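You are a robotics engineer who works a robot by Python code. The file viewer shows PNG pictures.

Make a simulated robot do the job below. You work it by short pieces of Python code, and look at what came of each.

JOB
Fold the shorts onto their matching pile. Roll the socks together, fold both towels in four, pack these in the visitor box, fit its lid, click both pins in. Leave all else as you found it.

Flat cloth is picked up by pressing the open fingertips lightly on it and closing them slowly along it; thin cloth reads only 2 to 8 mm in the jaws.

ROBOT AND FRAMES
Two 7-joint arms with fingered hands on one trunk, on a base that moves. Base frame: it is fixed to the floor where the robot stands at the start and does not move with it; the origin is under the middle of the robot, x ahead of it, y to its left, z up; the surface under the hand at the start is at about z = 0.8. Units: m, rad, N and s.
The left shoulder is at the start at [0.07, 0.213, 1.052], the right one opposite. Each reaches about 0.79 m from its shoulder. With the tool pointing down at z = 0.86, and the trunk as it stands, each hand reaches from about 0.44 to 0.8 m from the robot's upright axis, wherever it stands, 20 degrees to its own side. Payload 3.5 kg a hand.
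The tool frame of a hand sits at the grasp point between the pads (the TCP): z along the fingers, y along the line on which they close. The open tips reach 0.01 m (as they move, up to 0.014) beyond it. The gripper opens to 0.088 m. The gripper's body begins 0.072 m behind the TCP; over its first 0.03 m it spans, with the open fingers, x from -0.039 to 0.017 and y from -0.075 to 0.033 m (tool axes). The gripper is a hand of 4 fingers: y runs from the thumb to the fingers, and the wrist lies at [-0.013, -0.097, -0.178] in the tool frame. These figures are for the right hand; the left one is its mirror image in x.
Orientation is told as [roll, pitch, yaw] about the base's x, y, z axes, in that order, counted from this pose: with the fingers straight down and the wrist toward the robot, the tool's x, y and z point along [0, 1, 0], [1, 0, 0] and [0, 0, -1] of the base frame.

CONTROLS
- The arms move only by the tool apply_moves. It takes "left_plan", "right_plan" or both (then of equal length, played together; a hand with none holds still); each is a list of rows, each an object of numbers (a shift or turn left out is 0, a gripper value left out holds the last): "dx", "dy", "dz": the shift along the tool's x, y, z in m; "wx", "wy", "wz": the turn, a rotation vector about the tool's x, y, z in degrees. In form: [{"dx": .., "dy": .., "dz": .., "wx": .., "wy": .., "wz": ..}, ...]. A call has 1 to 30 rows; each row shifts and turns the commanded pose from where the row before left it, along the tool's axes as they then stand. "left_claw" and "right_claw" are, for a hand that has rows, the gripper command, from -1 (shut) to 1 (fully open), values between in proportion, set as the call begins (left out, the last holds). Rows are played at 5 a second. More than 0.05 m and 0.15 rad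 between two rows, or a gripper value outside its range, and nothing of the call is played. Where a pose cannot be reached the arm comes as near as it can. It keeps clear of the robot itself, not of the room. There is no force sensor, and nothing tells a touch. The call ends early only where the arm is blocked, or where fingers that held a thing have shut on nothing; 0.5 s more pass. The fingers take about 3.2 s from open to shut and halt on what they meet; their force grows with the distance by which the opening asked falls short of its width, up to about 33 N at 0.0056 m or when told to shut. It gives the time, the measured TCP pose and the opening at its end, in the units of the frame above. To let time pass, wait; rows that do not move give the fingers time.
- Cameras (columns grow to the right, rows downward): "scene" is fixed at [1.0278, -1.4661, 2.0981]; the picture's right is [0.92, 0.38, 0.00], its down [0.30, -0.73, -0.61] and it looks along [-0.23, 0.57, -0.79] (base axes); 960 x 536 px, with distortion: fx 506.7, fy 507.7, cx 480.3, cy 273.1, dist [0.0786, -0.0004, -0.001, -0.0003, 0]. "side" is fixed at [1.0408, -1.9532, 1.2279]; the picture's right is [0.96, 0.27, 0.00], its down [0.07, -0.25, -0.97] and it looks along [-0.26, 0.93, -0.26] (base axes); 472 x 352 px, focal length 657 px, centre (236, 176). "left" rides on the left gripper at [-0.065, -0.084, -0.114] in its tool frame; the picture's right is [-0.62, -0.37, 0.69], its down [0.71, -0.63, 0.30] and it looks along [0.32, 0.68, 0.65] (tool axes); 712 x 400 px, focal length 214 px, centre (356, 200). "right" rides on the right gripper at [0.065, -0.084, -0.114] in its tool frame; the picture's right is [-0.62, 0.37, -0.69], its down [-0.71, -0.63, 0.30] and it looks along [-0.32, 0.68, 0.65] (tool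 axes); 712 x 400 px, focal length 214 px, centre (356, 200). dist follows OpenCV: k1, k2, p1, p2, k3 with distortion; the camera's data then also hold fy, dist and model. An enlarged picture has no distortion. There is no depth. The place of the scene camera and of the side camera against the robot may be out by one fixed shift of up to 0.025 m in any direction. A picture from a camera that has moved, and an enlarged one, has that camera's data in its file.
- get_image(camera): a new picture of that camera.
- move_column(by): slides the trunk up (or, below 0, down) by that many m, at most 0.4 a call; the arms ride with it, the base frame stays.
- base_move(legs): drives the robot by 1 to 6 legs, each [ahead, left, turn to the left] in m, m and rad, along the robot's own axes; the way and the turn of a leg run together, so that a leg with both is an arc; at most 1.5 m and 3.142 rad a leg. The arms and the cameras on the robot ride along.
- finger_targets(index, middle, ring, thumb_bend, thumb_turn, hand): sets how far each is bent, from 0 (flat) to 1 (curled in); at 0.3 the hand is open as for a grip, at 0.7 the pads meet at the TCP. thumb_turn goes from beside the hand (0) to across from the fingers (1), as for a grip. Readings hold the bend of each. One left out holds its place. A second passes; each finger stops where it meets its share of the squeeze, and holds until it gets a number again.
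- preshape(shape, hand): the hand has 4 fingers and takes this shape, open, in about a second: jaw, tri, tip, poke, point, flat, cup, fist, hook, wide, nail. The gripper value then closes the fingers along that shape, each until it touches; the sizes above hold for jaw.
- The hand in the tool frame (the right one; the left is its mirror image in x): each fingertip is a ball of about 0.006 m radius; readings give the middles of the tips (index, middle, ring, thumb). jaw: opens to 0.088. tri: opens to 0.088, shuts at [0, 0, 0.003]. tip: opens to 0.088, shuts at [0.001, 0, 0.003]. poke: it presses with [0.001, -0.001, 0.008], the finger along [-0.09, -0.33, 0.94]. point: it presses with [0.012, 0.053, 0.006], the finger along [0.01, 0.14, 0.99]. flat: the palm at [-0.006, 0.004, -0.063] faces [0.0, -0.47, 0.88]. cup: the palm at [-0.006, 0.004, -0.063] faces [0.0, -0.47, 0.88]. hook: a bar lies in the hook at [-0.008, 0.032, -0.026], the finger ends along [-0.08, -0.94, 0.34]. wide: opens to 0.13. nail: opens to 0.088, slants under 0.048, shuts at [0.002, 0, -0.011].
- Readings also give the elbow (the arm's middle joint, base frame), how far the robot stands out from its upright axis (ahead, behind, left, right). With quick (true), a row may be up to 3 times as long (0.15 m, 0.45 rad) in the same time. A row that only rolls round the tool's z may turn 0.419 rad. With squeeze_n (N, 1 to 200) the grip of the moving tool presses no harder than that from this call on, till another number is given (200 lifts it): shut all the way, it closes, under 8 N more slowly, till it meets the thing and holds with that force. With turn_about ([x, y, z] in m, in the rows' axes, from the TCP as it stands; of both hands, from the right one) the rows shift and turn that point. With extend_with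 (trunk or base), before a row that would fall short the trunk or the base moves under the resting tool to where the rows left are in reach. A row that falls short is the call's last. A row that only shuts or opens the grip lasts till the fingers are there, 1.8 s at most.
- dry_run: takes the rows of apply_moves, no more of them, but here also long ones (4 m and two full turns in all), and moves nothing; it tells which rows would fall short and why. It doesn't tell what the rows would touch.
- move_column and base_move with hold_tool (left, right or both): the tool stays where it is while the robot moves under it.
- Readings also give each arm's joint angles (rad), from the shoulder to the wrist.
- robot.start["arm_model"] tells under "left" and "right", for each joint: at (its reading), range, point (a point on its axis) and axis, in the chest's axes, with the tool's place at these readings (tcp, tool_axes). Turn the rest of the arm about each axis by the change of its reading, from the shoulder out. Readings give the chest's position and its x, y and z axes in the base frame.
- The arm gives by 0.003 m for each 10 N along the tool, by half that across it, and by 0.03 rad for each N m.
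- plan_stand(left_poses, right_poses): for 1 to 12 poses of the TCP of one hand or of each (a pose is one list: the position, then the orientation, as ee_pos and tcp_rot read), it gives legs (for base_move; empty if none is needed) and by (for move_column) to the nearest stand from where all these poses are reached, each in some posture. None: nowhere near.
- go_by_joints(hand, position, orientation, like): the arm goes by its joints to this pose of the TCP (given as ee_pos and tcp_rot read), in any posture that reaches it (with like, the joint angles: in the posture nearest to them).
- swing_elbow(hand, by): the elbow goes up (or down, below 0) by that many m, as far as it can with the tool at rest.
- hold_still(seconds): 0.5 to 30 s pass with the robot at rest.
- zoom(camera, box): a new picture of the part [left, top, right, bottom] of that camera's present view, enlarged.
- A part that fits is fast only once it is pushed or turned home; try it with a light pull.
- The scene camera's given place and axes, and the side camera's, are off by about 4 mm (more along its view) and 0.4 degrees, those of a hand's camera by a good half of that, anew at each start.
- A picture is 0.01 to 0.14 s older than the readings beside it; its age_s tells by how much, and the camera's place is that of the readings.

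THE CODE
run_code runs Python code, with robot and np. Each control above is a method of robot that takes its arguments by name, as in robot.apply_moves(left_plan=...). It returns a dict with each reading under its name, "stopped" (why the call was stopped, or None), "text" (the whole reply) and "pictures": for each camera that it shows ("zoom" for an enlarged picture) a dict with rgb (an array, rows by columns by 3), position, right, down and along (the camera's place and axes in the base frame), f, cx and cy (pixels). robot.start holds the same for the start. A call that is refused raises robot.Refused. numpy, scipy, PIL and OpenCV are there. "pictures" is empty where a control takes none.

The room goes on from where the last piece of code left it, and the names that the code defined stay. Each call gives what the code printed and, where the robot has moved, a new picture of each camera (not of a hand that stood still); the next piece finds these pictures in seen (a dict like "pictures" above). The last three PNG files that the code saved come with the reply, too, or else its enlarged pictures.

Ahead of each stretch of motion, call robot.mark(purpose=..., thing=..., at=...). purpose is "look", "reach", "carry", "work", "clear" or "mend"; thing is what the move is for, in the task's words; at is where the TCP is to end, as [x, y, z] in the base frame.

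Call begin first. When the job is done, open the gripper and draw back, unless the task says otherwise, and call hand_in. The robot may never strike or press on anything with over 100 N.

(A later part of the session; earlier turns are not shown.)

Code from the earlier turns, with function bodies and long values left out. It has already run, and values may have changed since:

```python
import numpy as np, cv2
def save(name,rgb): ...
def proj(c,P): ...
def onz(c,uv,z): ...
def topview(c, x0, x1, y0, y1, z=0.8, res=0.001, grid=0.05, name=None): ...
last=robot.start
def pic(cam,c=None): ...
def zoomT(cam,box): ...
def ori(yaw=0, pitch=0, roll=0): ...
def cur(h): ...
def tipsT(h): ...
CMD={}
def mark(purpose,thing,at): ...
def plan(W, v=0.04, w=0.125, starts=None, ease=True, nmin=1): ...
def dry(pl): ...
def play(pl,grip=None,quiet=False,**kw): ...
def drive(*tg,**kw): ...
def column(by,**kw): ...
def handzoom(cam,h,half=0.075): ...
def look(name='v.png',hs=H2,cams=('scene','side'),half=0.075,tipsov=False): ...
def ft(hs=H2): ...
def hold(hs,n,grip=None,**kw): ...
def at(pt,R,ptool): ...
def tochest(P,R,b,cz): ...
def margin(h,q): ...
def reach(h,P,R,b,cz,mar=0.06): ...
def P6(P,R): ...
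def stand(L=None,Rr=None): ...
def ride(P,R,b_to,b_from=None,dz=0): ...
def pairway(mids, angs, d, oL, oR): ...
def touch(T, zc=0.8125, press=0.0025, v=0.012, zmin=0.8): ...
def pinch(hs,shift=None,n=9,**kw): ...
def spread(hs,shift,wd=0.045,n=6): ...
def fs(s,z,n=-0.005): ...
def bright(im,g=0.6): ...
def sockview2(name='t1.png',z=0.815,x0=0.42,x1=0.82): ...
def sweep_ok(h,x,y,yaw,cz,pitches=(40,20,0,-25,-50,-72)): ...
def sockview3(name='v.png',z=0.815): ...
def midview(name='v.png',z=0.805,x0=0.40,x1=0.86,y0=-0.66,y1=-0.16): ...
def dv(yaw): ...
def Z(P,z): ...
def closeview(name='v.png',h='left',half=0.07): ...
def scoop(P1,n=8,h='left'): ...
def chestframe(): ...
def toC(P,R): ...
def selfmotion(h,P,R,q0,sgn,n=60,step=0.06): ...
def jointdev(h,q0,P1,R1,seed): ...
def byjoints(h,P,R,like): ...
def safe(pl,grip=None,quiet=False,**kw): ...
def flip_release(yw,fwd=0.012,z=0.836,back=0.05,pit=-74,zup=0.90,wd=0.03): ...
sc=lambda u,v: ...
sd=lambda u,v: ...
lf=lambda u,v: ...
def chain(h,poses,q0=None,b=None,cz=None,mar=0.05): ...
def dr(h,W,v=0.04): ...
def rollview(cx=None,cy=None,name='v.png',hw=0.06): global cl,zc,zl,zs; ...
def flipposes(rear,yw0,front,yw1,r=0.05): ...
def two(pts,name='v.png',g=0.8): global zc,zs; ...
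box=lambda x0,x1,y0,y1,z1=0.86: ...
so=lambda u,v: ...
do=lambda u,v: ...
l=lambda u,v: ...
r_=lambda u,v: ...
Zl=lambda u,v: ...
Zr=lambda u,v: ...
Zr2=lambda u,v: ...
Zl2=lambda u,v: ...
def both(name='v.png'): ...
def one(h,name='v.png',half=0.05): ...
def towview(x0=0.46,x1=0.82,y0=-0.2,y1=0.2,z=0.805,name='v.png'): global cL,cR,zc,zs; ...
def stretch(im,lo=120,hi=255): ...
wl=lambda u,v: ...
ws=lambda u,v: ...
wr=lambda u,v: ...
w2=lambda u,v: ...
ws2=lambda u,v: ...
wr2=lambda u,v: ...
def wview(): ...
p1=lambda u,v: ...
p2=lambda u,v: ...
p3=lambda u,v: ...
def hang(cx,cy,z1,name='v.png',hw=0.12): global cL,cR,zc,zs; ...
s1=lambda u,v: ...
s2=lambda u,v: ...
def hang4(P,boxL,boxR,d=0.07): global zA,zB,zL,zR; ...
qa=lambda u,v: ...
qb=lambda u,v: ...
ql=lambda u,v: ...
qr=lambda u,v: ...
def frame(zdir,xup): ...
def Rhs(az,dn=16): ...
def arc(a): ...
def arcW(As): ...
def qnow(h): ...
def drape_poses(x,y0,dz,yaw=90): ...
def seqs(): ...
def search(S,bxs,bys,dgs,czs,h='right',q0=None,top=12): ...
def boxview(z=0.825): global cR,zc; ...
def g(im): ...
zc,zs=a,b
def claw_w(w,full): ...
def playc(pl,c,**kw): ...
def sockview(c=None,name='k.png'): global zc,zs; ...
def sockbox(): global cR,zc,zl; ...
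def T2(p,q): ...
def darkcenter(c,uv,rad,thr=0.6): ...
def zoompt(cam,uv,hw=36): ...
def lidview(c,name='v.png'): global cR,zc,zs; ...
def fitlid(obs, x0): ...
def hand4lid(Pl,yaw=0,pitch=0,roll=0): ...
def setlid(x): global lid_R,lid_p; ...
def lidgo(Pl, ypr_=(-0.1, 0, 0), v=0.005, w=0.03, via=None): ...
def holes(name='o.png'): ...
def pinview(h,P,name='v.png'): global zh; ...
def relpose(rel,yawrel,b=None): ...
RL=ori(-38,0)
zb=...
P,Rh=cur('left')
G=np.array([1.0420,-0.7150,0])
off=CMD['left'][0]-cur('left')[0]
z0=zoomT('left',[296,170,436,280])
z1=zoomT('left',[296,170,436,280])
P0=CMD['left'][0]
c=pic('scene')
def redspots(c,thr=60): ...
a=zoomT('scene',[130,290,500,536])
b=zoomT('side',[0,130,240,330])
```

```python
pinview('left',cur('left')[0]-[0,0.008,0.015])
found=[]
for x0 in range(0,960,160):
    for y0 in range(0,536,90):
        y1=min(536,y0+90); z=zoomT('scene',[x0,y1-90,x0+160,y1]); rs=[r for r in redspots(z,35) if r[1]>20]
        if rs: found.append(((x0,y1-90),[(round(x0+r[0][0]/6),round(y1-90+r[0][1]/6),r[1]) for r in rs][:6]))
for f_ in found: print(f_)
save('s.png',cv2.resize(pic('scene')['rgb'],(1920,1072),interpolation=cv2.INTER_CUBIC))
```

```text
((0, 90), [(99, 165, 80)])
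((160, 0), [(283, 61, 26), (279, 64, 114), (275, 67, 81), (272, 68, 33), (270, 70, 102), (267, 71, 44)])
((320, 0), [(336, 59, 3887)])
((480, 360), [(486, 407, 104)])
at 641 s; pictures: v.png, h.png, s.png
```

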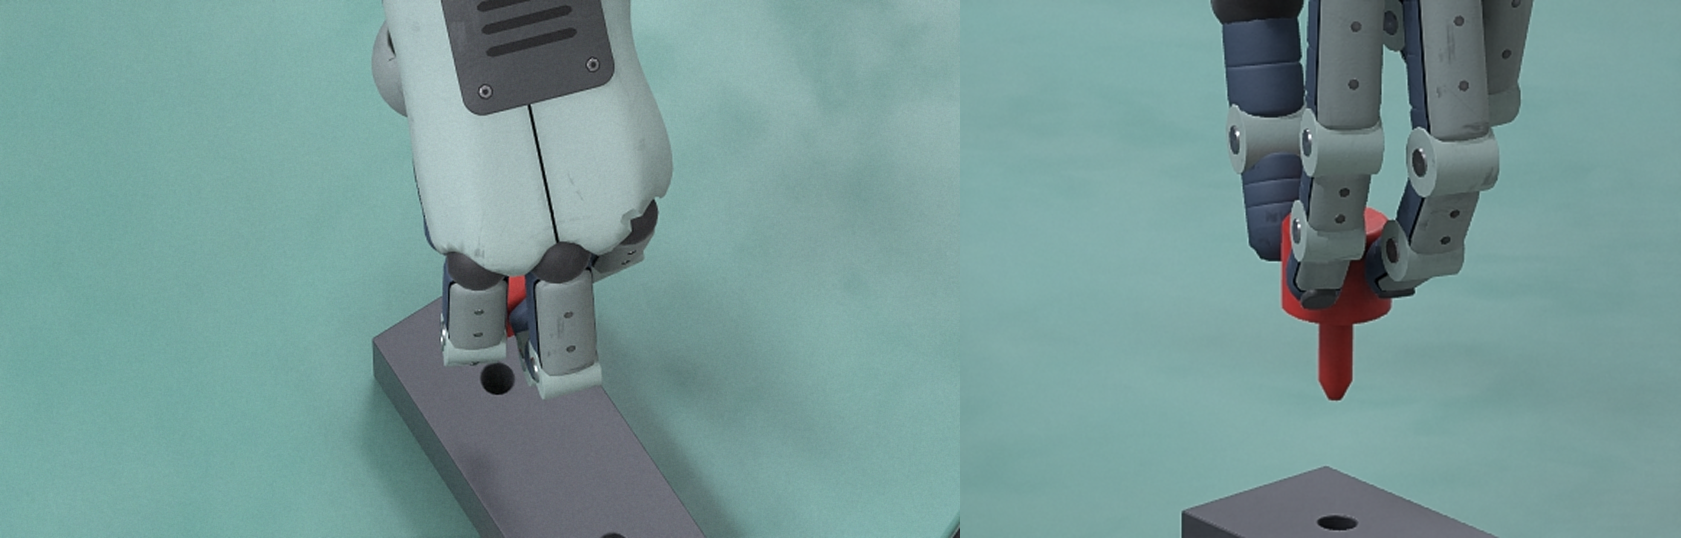

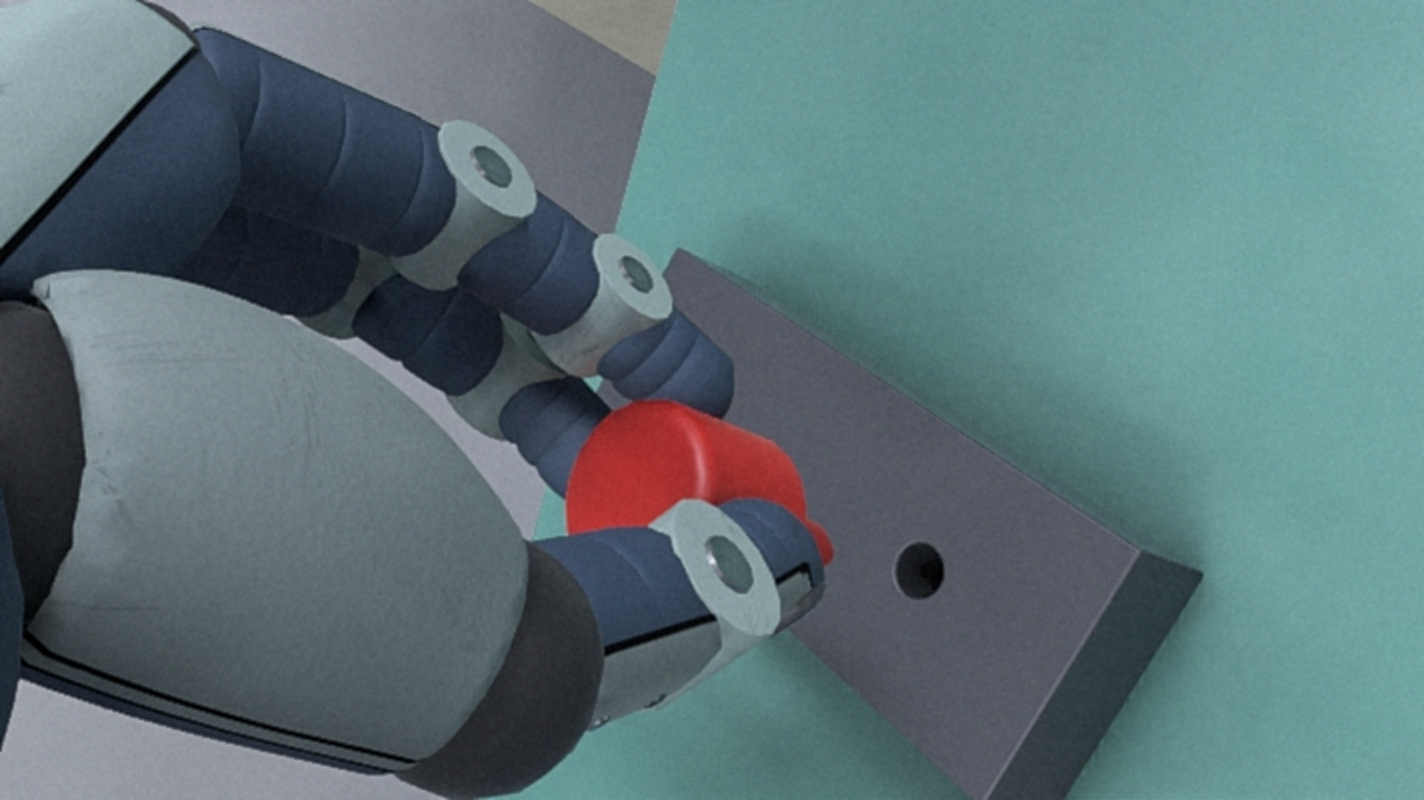

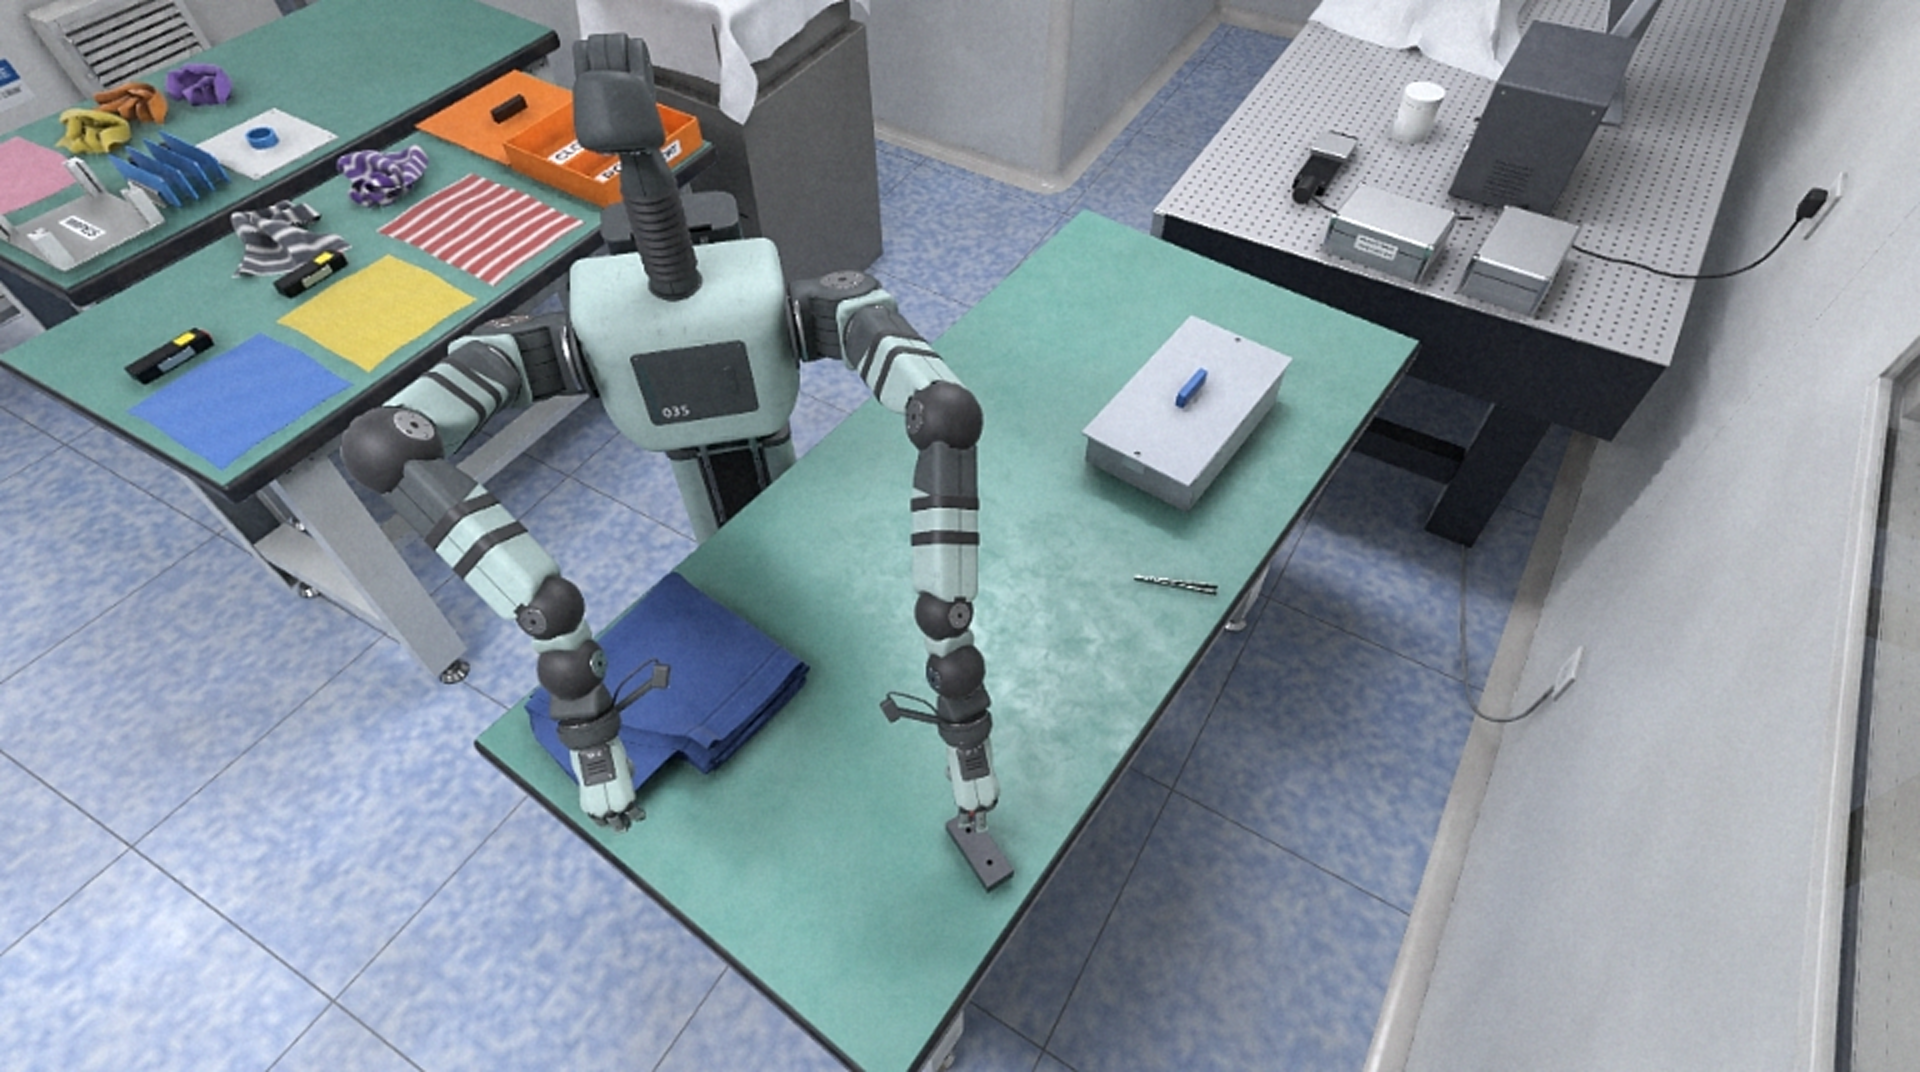

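```python
P0=CMD['left'][0]
mark('mend','pin',P0-[0,0,0.046])
play({'left':[(P0-[0,0,d],RL) for d in (0.006,0.014,0.021,0.026,0.031,0.037,0.043,0.0455)]}); ft(['left'])
pinview('left',cur('left')[0]-[0,0.008,0.0])
cs=pic('scene'); cr=pic('right'); cl=pic('left')
save('t.png',np.hstack([topview(c,-0.8,1.7,-2.6,0.4,z=0.01,res=0.004,grid=0.5) for c in (cs,cr)]))
```

```text
t 642.9 base 0.367 -0.461 -40.8 chest z 1.192 
  left [ 1.042  -0.7149  0.8368] ypr [-38.1  -0.2  -0.1] err mm [-0.2  0.4  0.1] w 0.0139 q [ 1.73  0.28  0.42  1.05  0.27 -0.02 -0.41]
  tips left [[-8.0, 9.4, 2.9], [8.5, 13.6, 3.0], [21.2, -2.9, -55.3], [-1.4, -14.3, 3.0]] z [0.8339 0.8337 0.8921 0.8338]
at 643 s; pictures: scene, left, side, v.png, h.png, t.png
```

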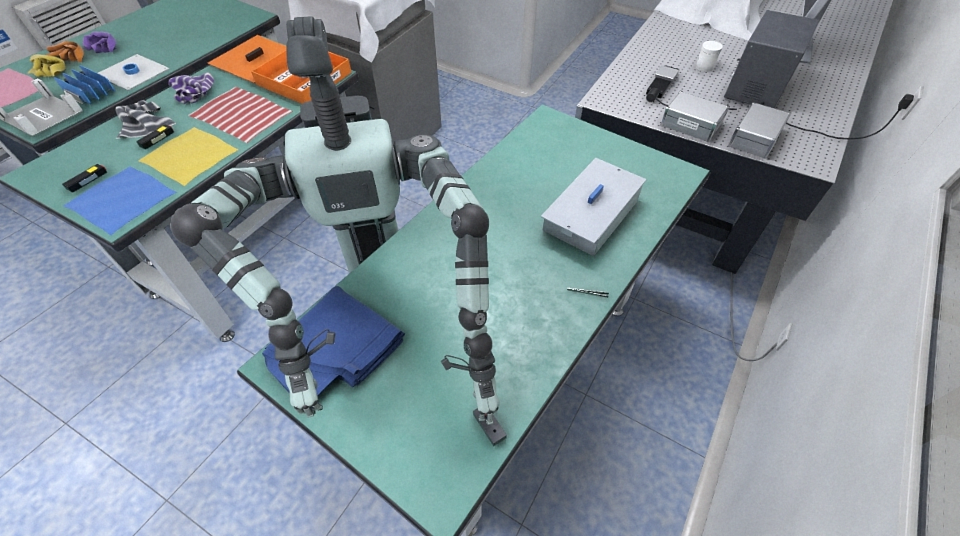

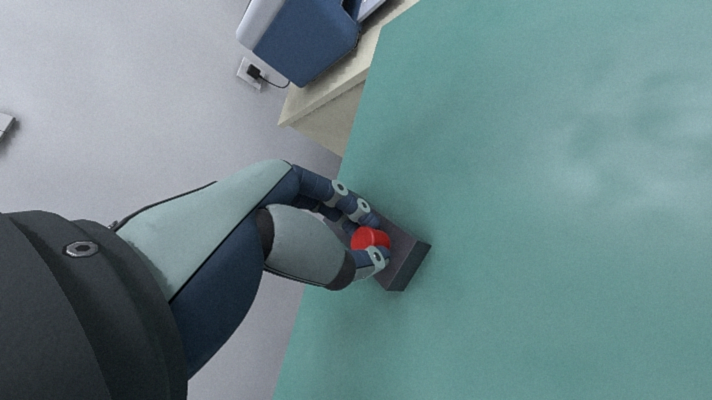

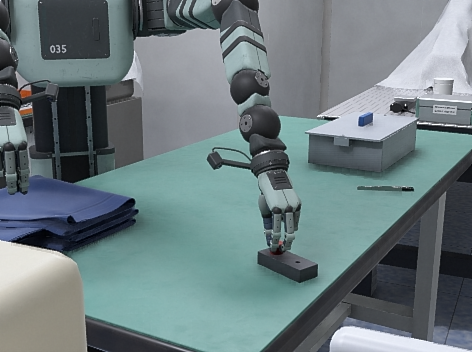

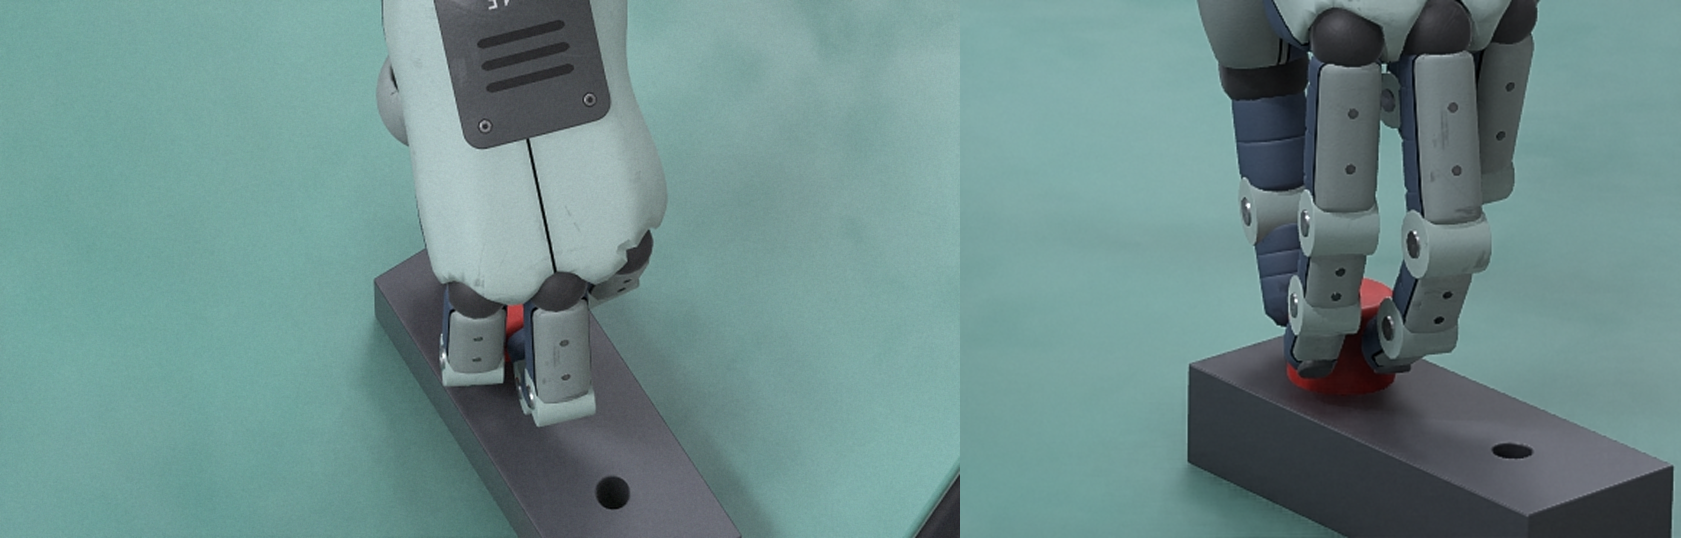

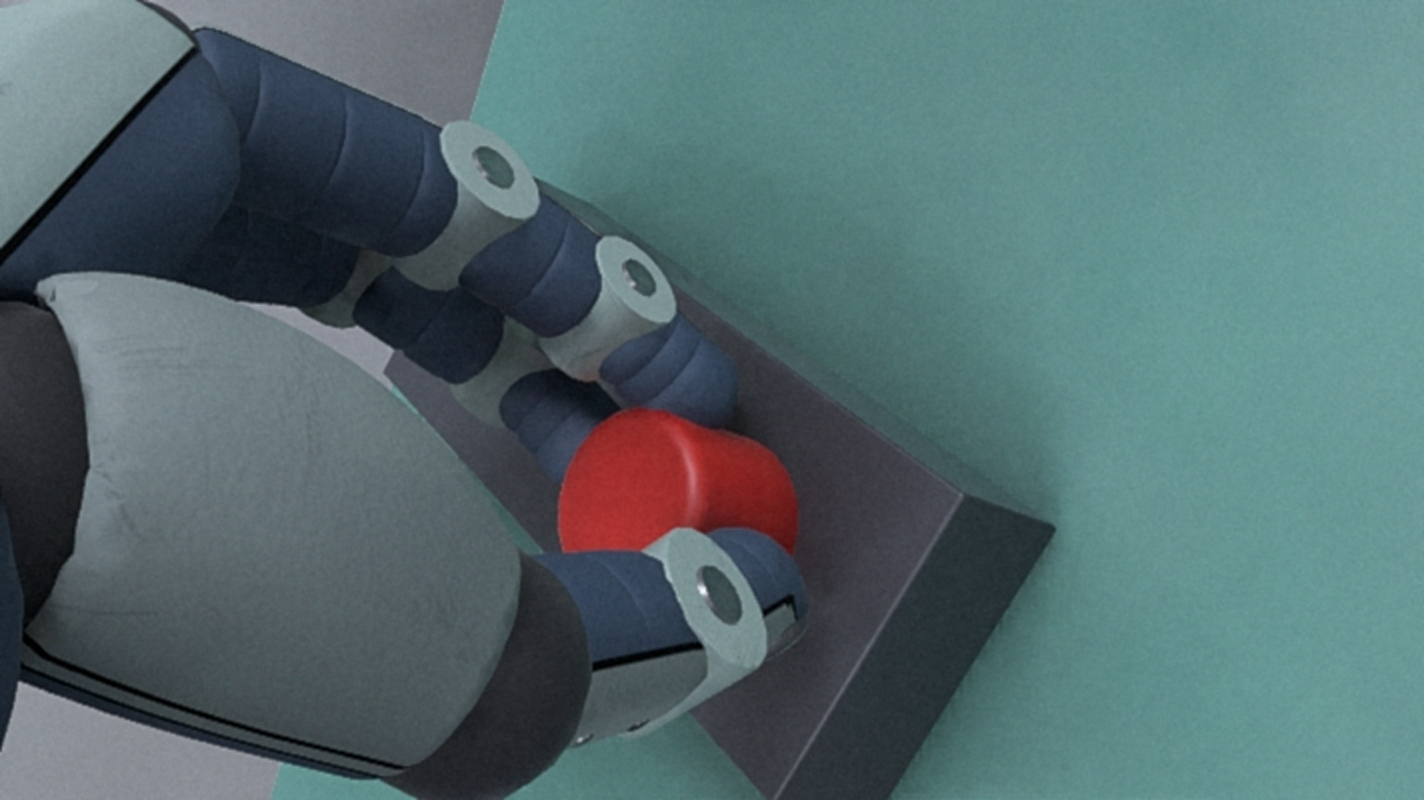

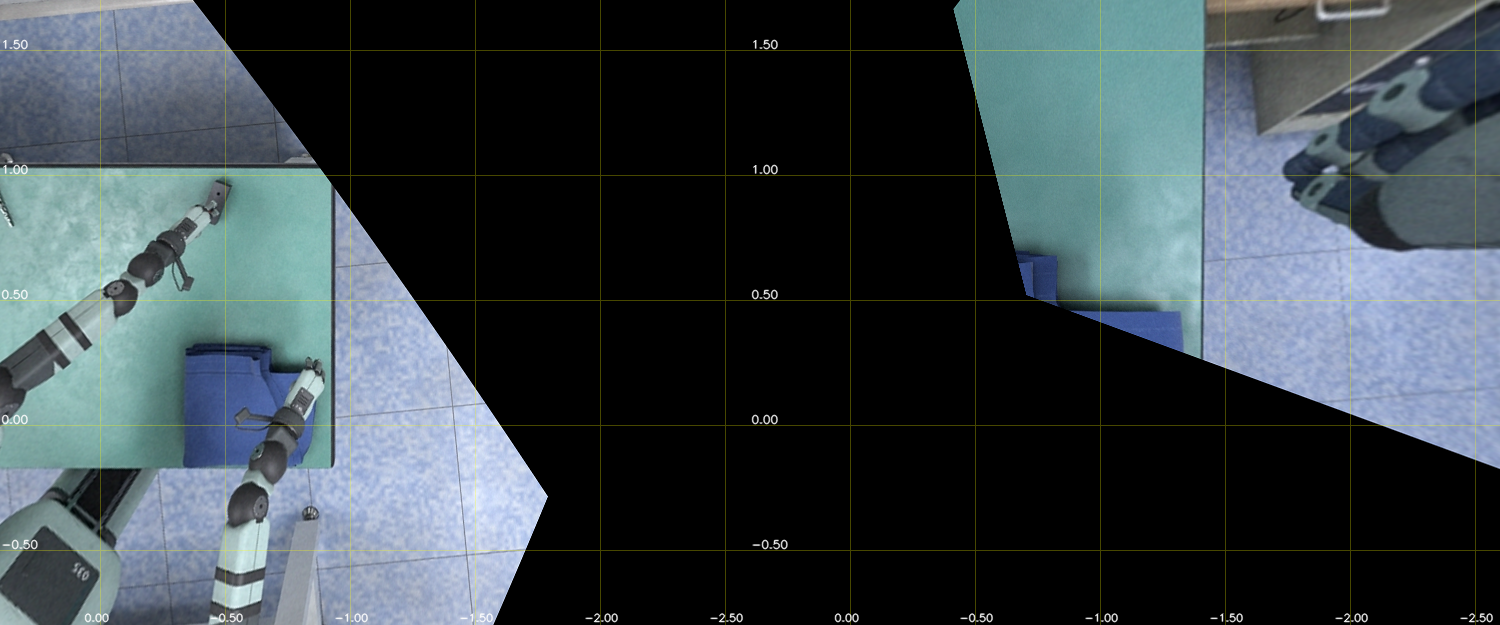

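```python
CMD['right']=cur('right')
hold(['left'],3,grip={'left':0.04},quiet=True)
Pr=np.array([0.61,-1.135,0.95]); Rr=ori(-55,-22)
mark('look','pin',Pr)
P0=CMD['left'][0]
pl=plan({'left':[(P0+[0,0,0.04],RL),(P0+[-0.04,0.035,0.11],RL)],'right':[((0.70,-1.03,0.955),ori(-43,-7)),(Pr,Rr)]},v=0.025)
safe(pl,grip={'right':0.04})
cr=pic('right'); print(cr['position'],redspots(cr,35))
save('h.png',cv2.resize(cr['rgb'],(1424,800)))
save('t.png',topview(cr,-0.3,1.7,-2.2,-0.4,z=0.01,res=0.003,grid=0.2))
```

```text
t 647.9 base 0.367 -0.461 -40.8 chest z 1.191 
  left [ 1.0014 -0.6801  0.9467] ypr [-38.1  -0.2  -0.2] err mm [-0.8  0.2 -0. ] w 0.0392 q [ 2.15  0.42  0.42  1.55  0.41  0.05 -0.39]
  right [ 0.6097 -1.1348  0.9501] ypr [-54.7 -21.8   0.1] err mm [-0.3  0.2  0.1] w 0.0391 q [ 1.94  0.41  0.44  0.88  0.7  -0.64 -0.6 ]
[ 0.64102045 -1.07020539  1.0868    ] []
at 648 s; pictures: scene, right, left, side, h.png, t.png
```

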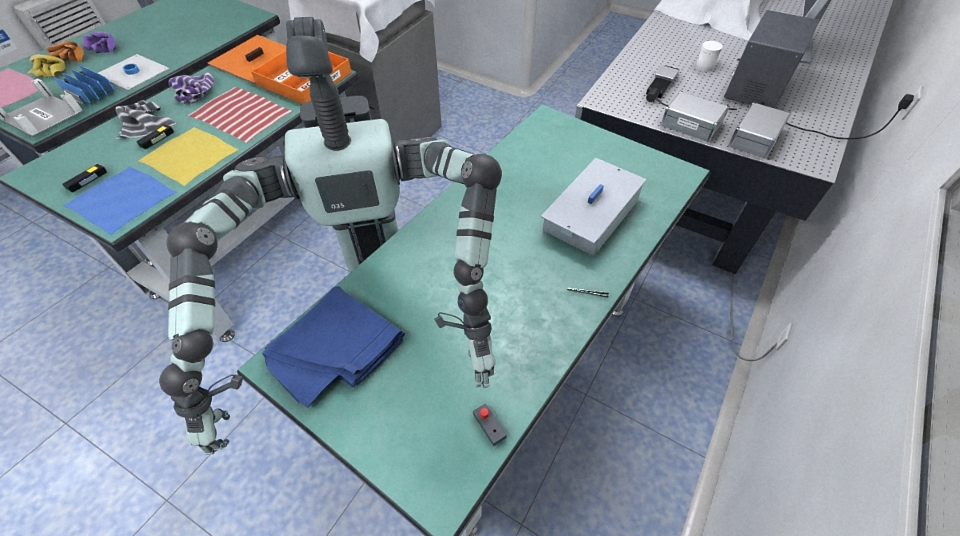

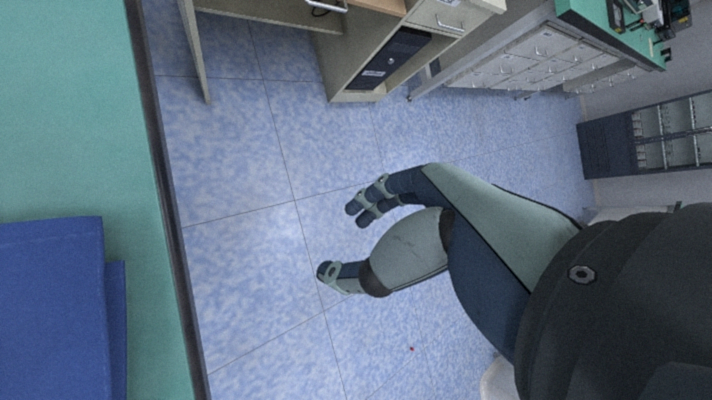

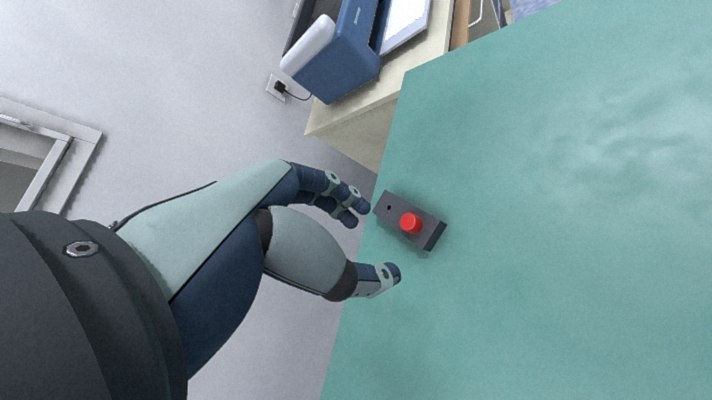

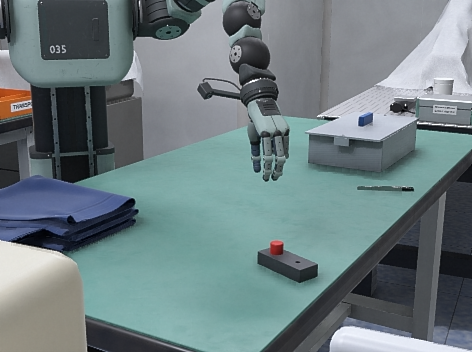

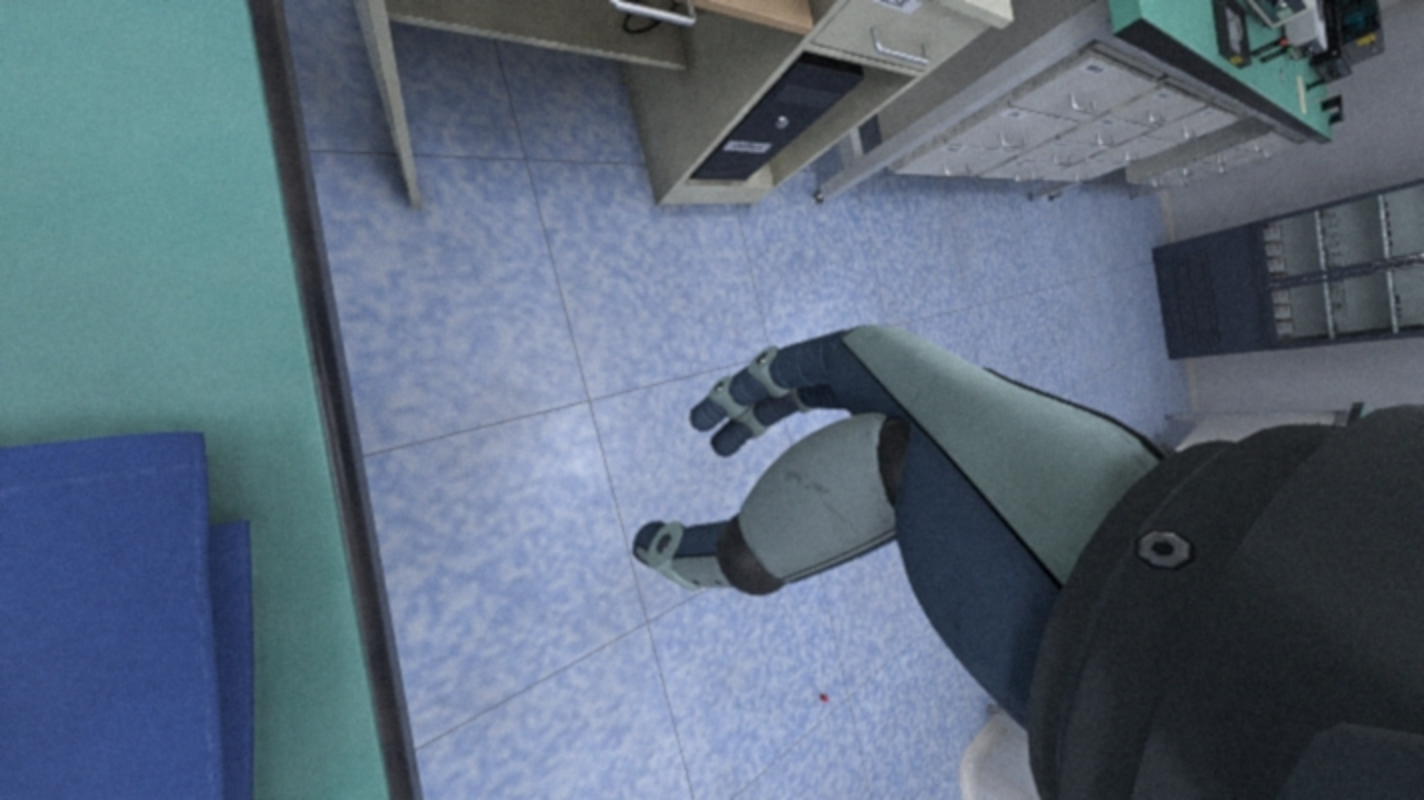

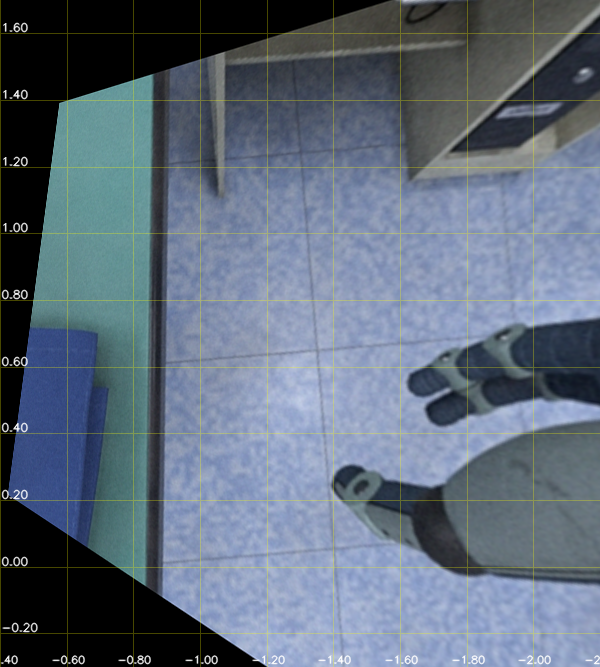

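```python
zp=zoompt('right',(411.5,348.5),45); rs=redspots(zp,30); print(rs)
FP=onz(zp,rs[0][0],0.011); print(FP, onz(cr,(411.5,348.5),0.011))
save('a.png',zp['rgb'])
save('t.png',np.hstack([topview(c,-1.5,1.3,-3.2,-0.2,z=0.0,res=0.004,grid=0.25) for c in (cr,pic('scene'))]))
print(last['stands out'])
for uv in [(480,385),(497,355),(578,125),(585,180)]: print(uv,onz(cr,uv,0.0).round(2))
```

```text
[([363.0, 208.0], 841)]
[-0.43838117 -1.94112493  0.011     ] [-0.43351617 -1.93859896  0.011     ]
[0.69, 0.26, 0.39, 0.41]
(480, 385) [-1.11 -2.6   0.  ]
(497, 355) [-1.01 -2.9   0.  ]
(578, 125) [ 1.12 -5.99  0.  ]
(585, 180) [ 0.24 -6.    0.  ]
at 648 s; pictures: a.png, t.png
```

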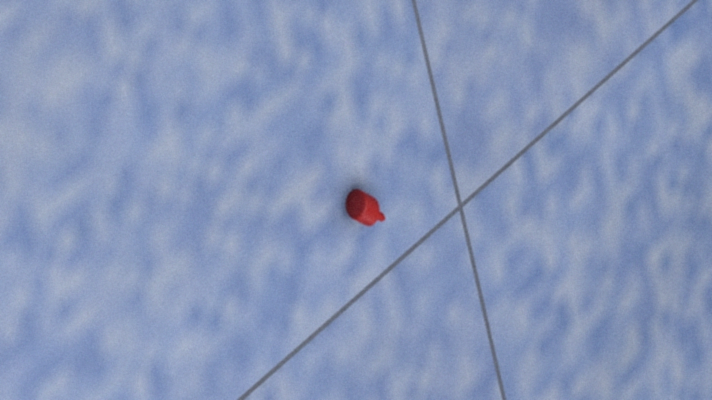

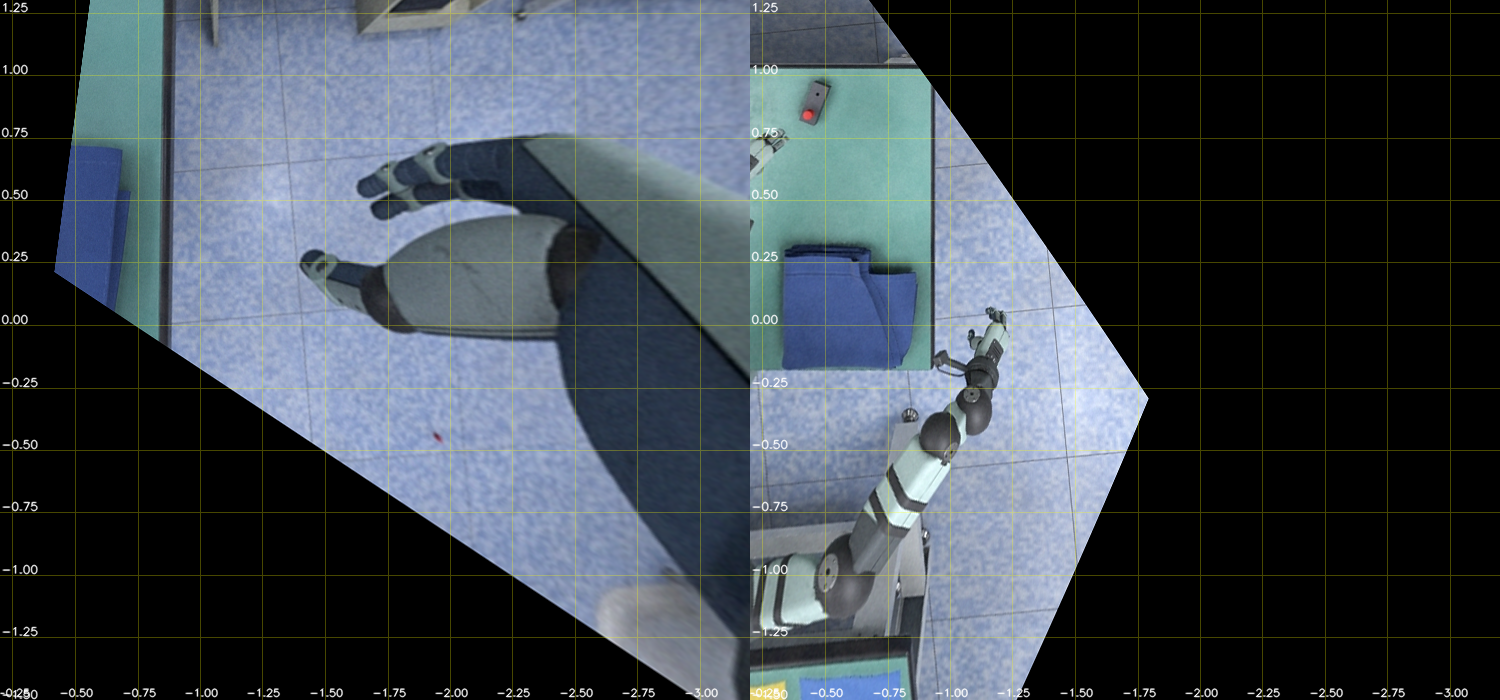

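```python
zq=zoompt('right',(412,349),12); save('a.png',cv2.resize(zq['rgb'],None,fx=2,fy=2,interpolation=cv2.INTER_CUBIC))
a1=onz(zp,(355.5,207),0.011); a2=onz(zp,(382,217),0.011); d=a2-a1; print(a1,a2,np.linalg.norm(d),np.degrees(np.arctan2(d[1],d[0])))
cs=pic('scene')
for z in (0.75,0.8,0.85): print(z,onz(cs,(118,244),z).round(3),onz(cs,(355,72),z).round(3))
print(onz(cs,(227,336),0.02).round(3))
save('b.png',zoomT('scene',[0,120,400,420])['rgb'])
```

```text
[-0.43344178 -1.93346449  0.011     ] [-0.45609376 -1.95965125  0.011     ] 0.03462453817008564 -130.8603446171311
0.75 [-0.349 -0.937  0.75 ] [-0.495  0.33   0.75 ]
0.8 [-0.285 -0.945  0.8  ] [-0.426  0.275  0.8  ]
0.85 [-0.222 -0.954  0.85 ] [-0.358  0.22   0.85 ]
[-0.351 -0.844  0.02 ]
at 648 s; pictures: a.png, b.png
```

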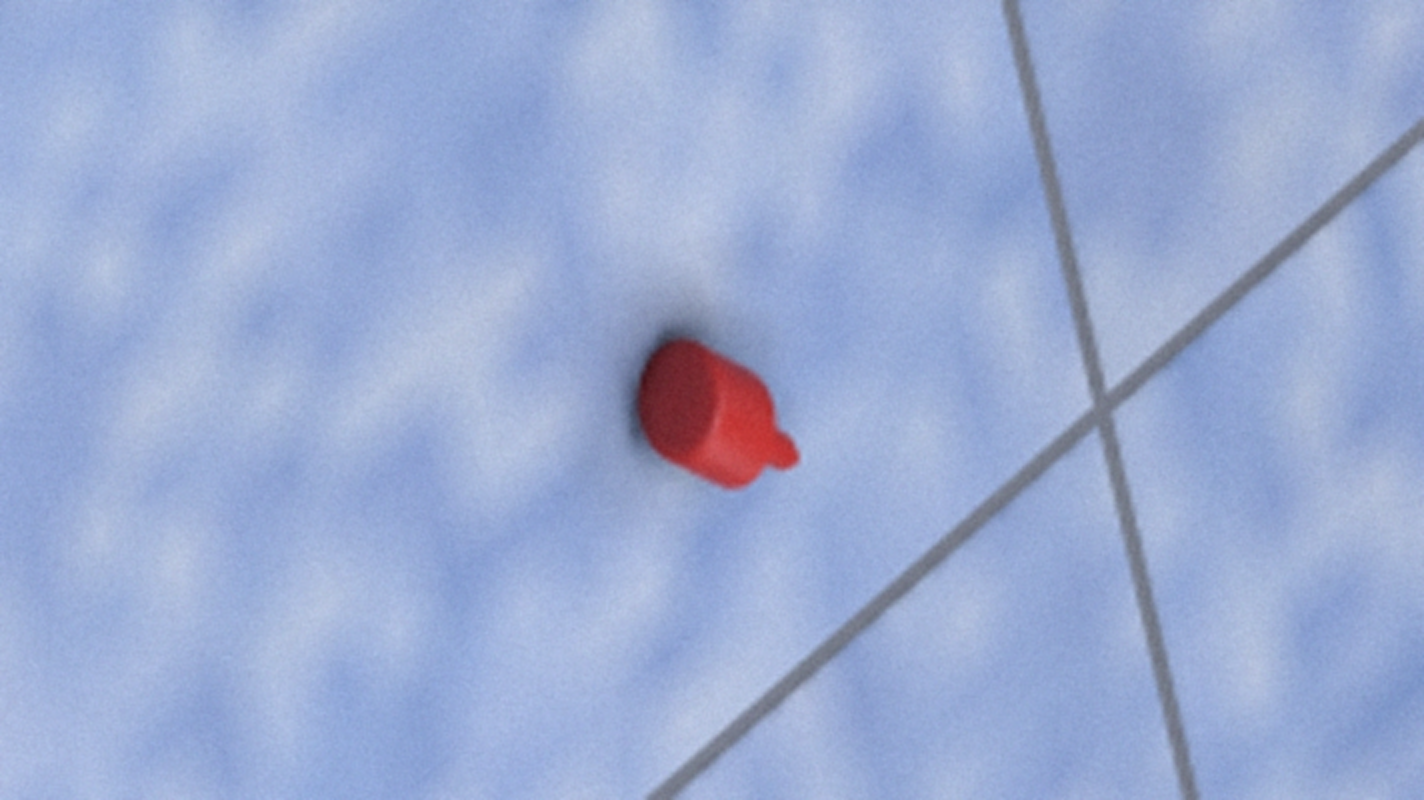

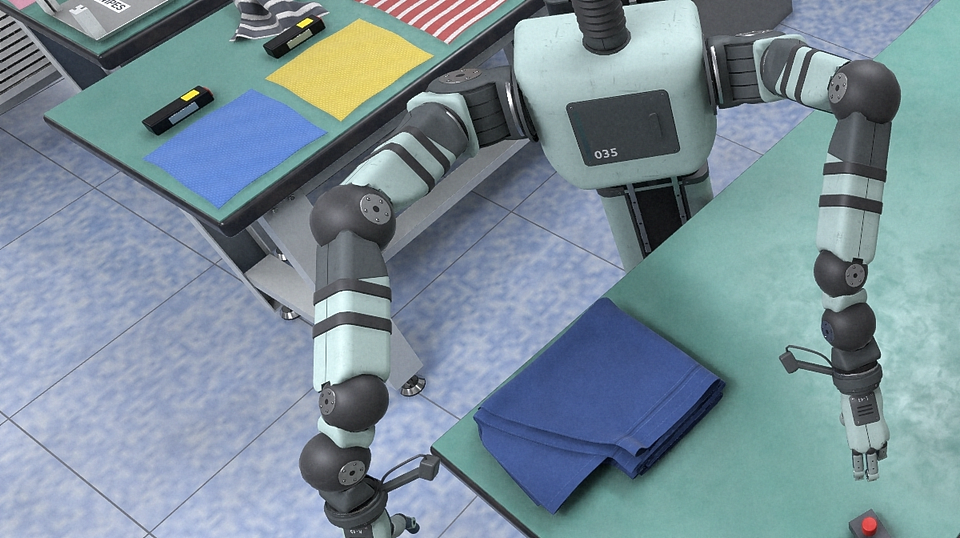

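```python
FP=np.array([-0.439,-1.940,0.011]); B=(-0.30,-1.42,-80)
RF=ori(-41,0,-30)
for cz in (0.45,0.50,0.55):
    o=chain('right',[(Z(FP,0.2),ori(-50,-10,-15)),(Z(FP,0.08),RF),(Z(FP,0.012),RF)],qnow('right'),B,cz); print(cz,[(q.round(2).tolist(),round(e,4)) for q,e in o[1:]])
for yaw in (-50,-30):
    o=chain('right',[(np.array([0.905,-0.068,0.96]),ori(yaw/2,0,30)),(np.array([0.905,-0.068,0.95]),ori(yaw,0,60)),(np.array([0.905,-0.068,0.90]),ori(yaw,0,60))],qnow('right'),(0.27,0.07,0),1.19); print(yaw,[(q.round(2).tolist(),round(e,4)) for q,e in o[1:]])
mark('mend','pin',Z(FP,0.012))
drive((0.09,-0.55,-68),(0.07,-1.17,-80),B)
cr=pic('right'); cl=pic('left'); print(redspots(cr,30),redspots(cl,30),last['stands out'])
```

```text
0.45 [([1.87, 0.56, 0.34, 2.01, -0.0, 0.82, -1.47], np.float64(0.0001)), ([1.64, 0.5, 0.34, 1.82, -0.17, 0.84, -1.55], np.float64(0.0002))]
0.5 [([1.71, 0.48, 0.3, 1.88, -0.14, 0.84, -1.5], np.float64(0.0)), ([1.48, 0.41, 0.31, 1.64, -0.24, 0.82, -1.51], np.float64(0.0))]
0.55 [([1.55, 0.41, 0.28, 1.71, -0.23, 0.84, -1.49], np.float64(0.0)), ([1.32, 0.34, 0.3, 1.43, -0.27, 0.79, -1.46], np.float64(0.0))]
-50 [([1.7, 0.61, 0.89, 1.77, 0.19, 0.98, 0.37], np.float64(0.0)), ([1.61, 0.54, 0.78, 1.66, -0.01, 0.99, 0.32], np.float64(0.0001))]
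-30 [([1.64, 0.78, 0.91, 1.68, -0.15, 0.51, -0.11], np.float64(0.0001)), ([1.51, 0.71, 0.88, 1.57, -0.29, 0.49, -0.15], np.float64(0.0))]
t 656.7 base -0.295 -1.402 -79.9 chest z 1.191 
  left [ 0.0569 -1.9719  0.9467] ypr [-77.4   0.1  -0. ] err mm [0. 0. 0.] w 0.0392 q [ 2.15  0.42  0.42  1.55  0.41  0.06 -0.39]
  right [-0.5344 -2.0753  0.9504] ypr [-94.  -21.8   0.1] err mm [0. 0. 0.] w 0.0391 q [ 1.94  0.41  0.44  0.88  0.7  -0.64 -0.6 ]
[([200.0, 224.0], 3)] [([148.0, 117.0], 21)] [0.69, 0.26, 0.39, 0.41]
at 657 s; pictures: scene, right, left, side
```

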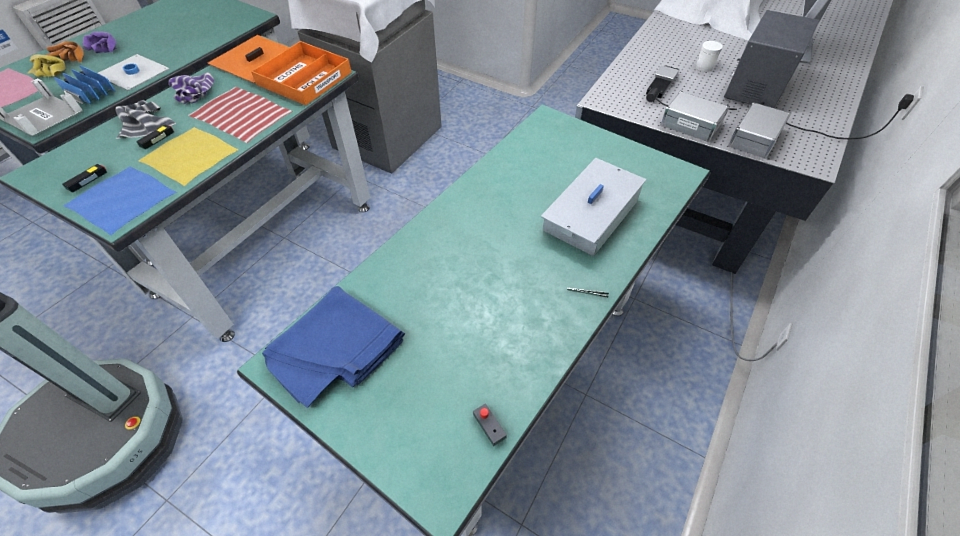

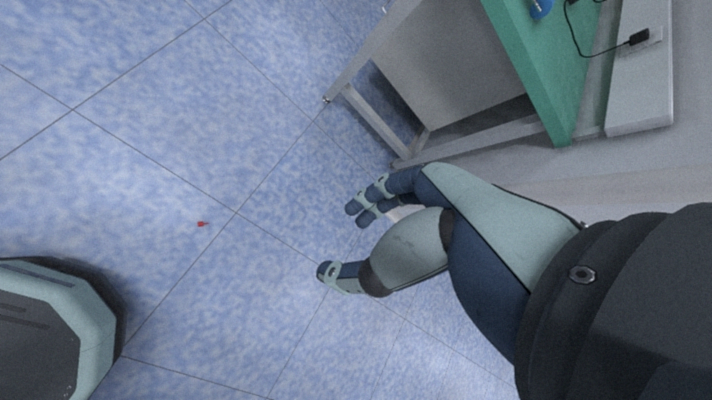

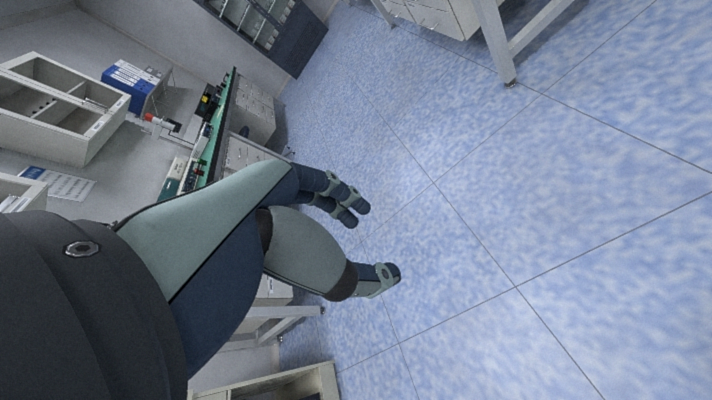

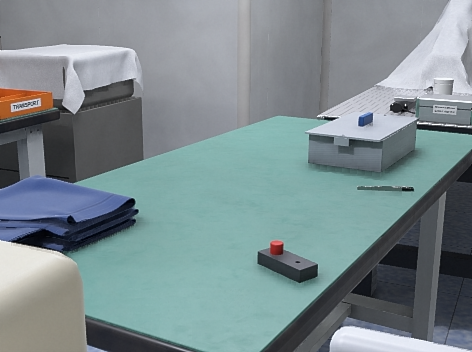

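```python
print('leg',onz(cr,(326,101),0).round(2),onz(cl,(510,84),0).round(2),'top corner',onz(cr,(555,147),0.8).round(2),onz(cr,(480,0),0.8).round(2),'cam',cr['position'].round(3))
zq=zoompt('right',(201,224),20); save('a.png',zq['rgb'])
def pinfit(c,thr=25):
    im=c['rgb'].astype(int); m=((im[...,0]-np.maximum(im[...,1],im[...,2]))>thr).astype(np.uint8)
    n,lab,st,ce=cv2.connectedComponentsWithStats(m); k=1+np.argmax(st[1:,4]); return lab==k
m=pinfit(zq); ys,xs=np.nonzero(m); pts=np.array([onz(zq,(x+.5,y+.5),0.011) for x,y in zip(xs[::7],ys[::7])])
cen=pts.mean(0); u,s,vt=np.linalg.svd(pts[:,:2]-cen[:2],full_matrices=False); ax=vt[0]; t=(pts[:,:2]-cen[:2])@ax
if abs(t.min())>t.max(): ax=-ax;t=-t
print(cen,np.degrees(np.arctan2(ax[1],ax[0])),t.min(),t.max())
```

```text
leg [-0.41 -2.81  0.  ] [-0.38 -2.82  0.  ] top corner [-1.08 -2.86  0.8 ] [-0.53 -2.81  0.8 ] cam [-0.468 -2.046  1.087]
[-0.42148497 -1.94614579  0.011     ] -134.44656224012152 -0.01417495628202638 0.024745038137507315
at 657 s; pictures: a.png
```

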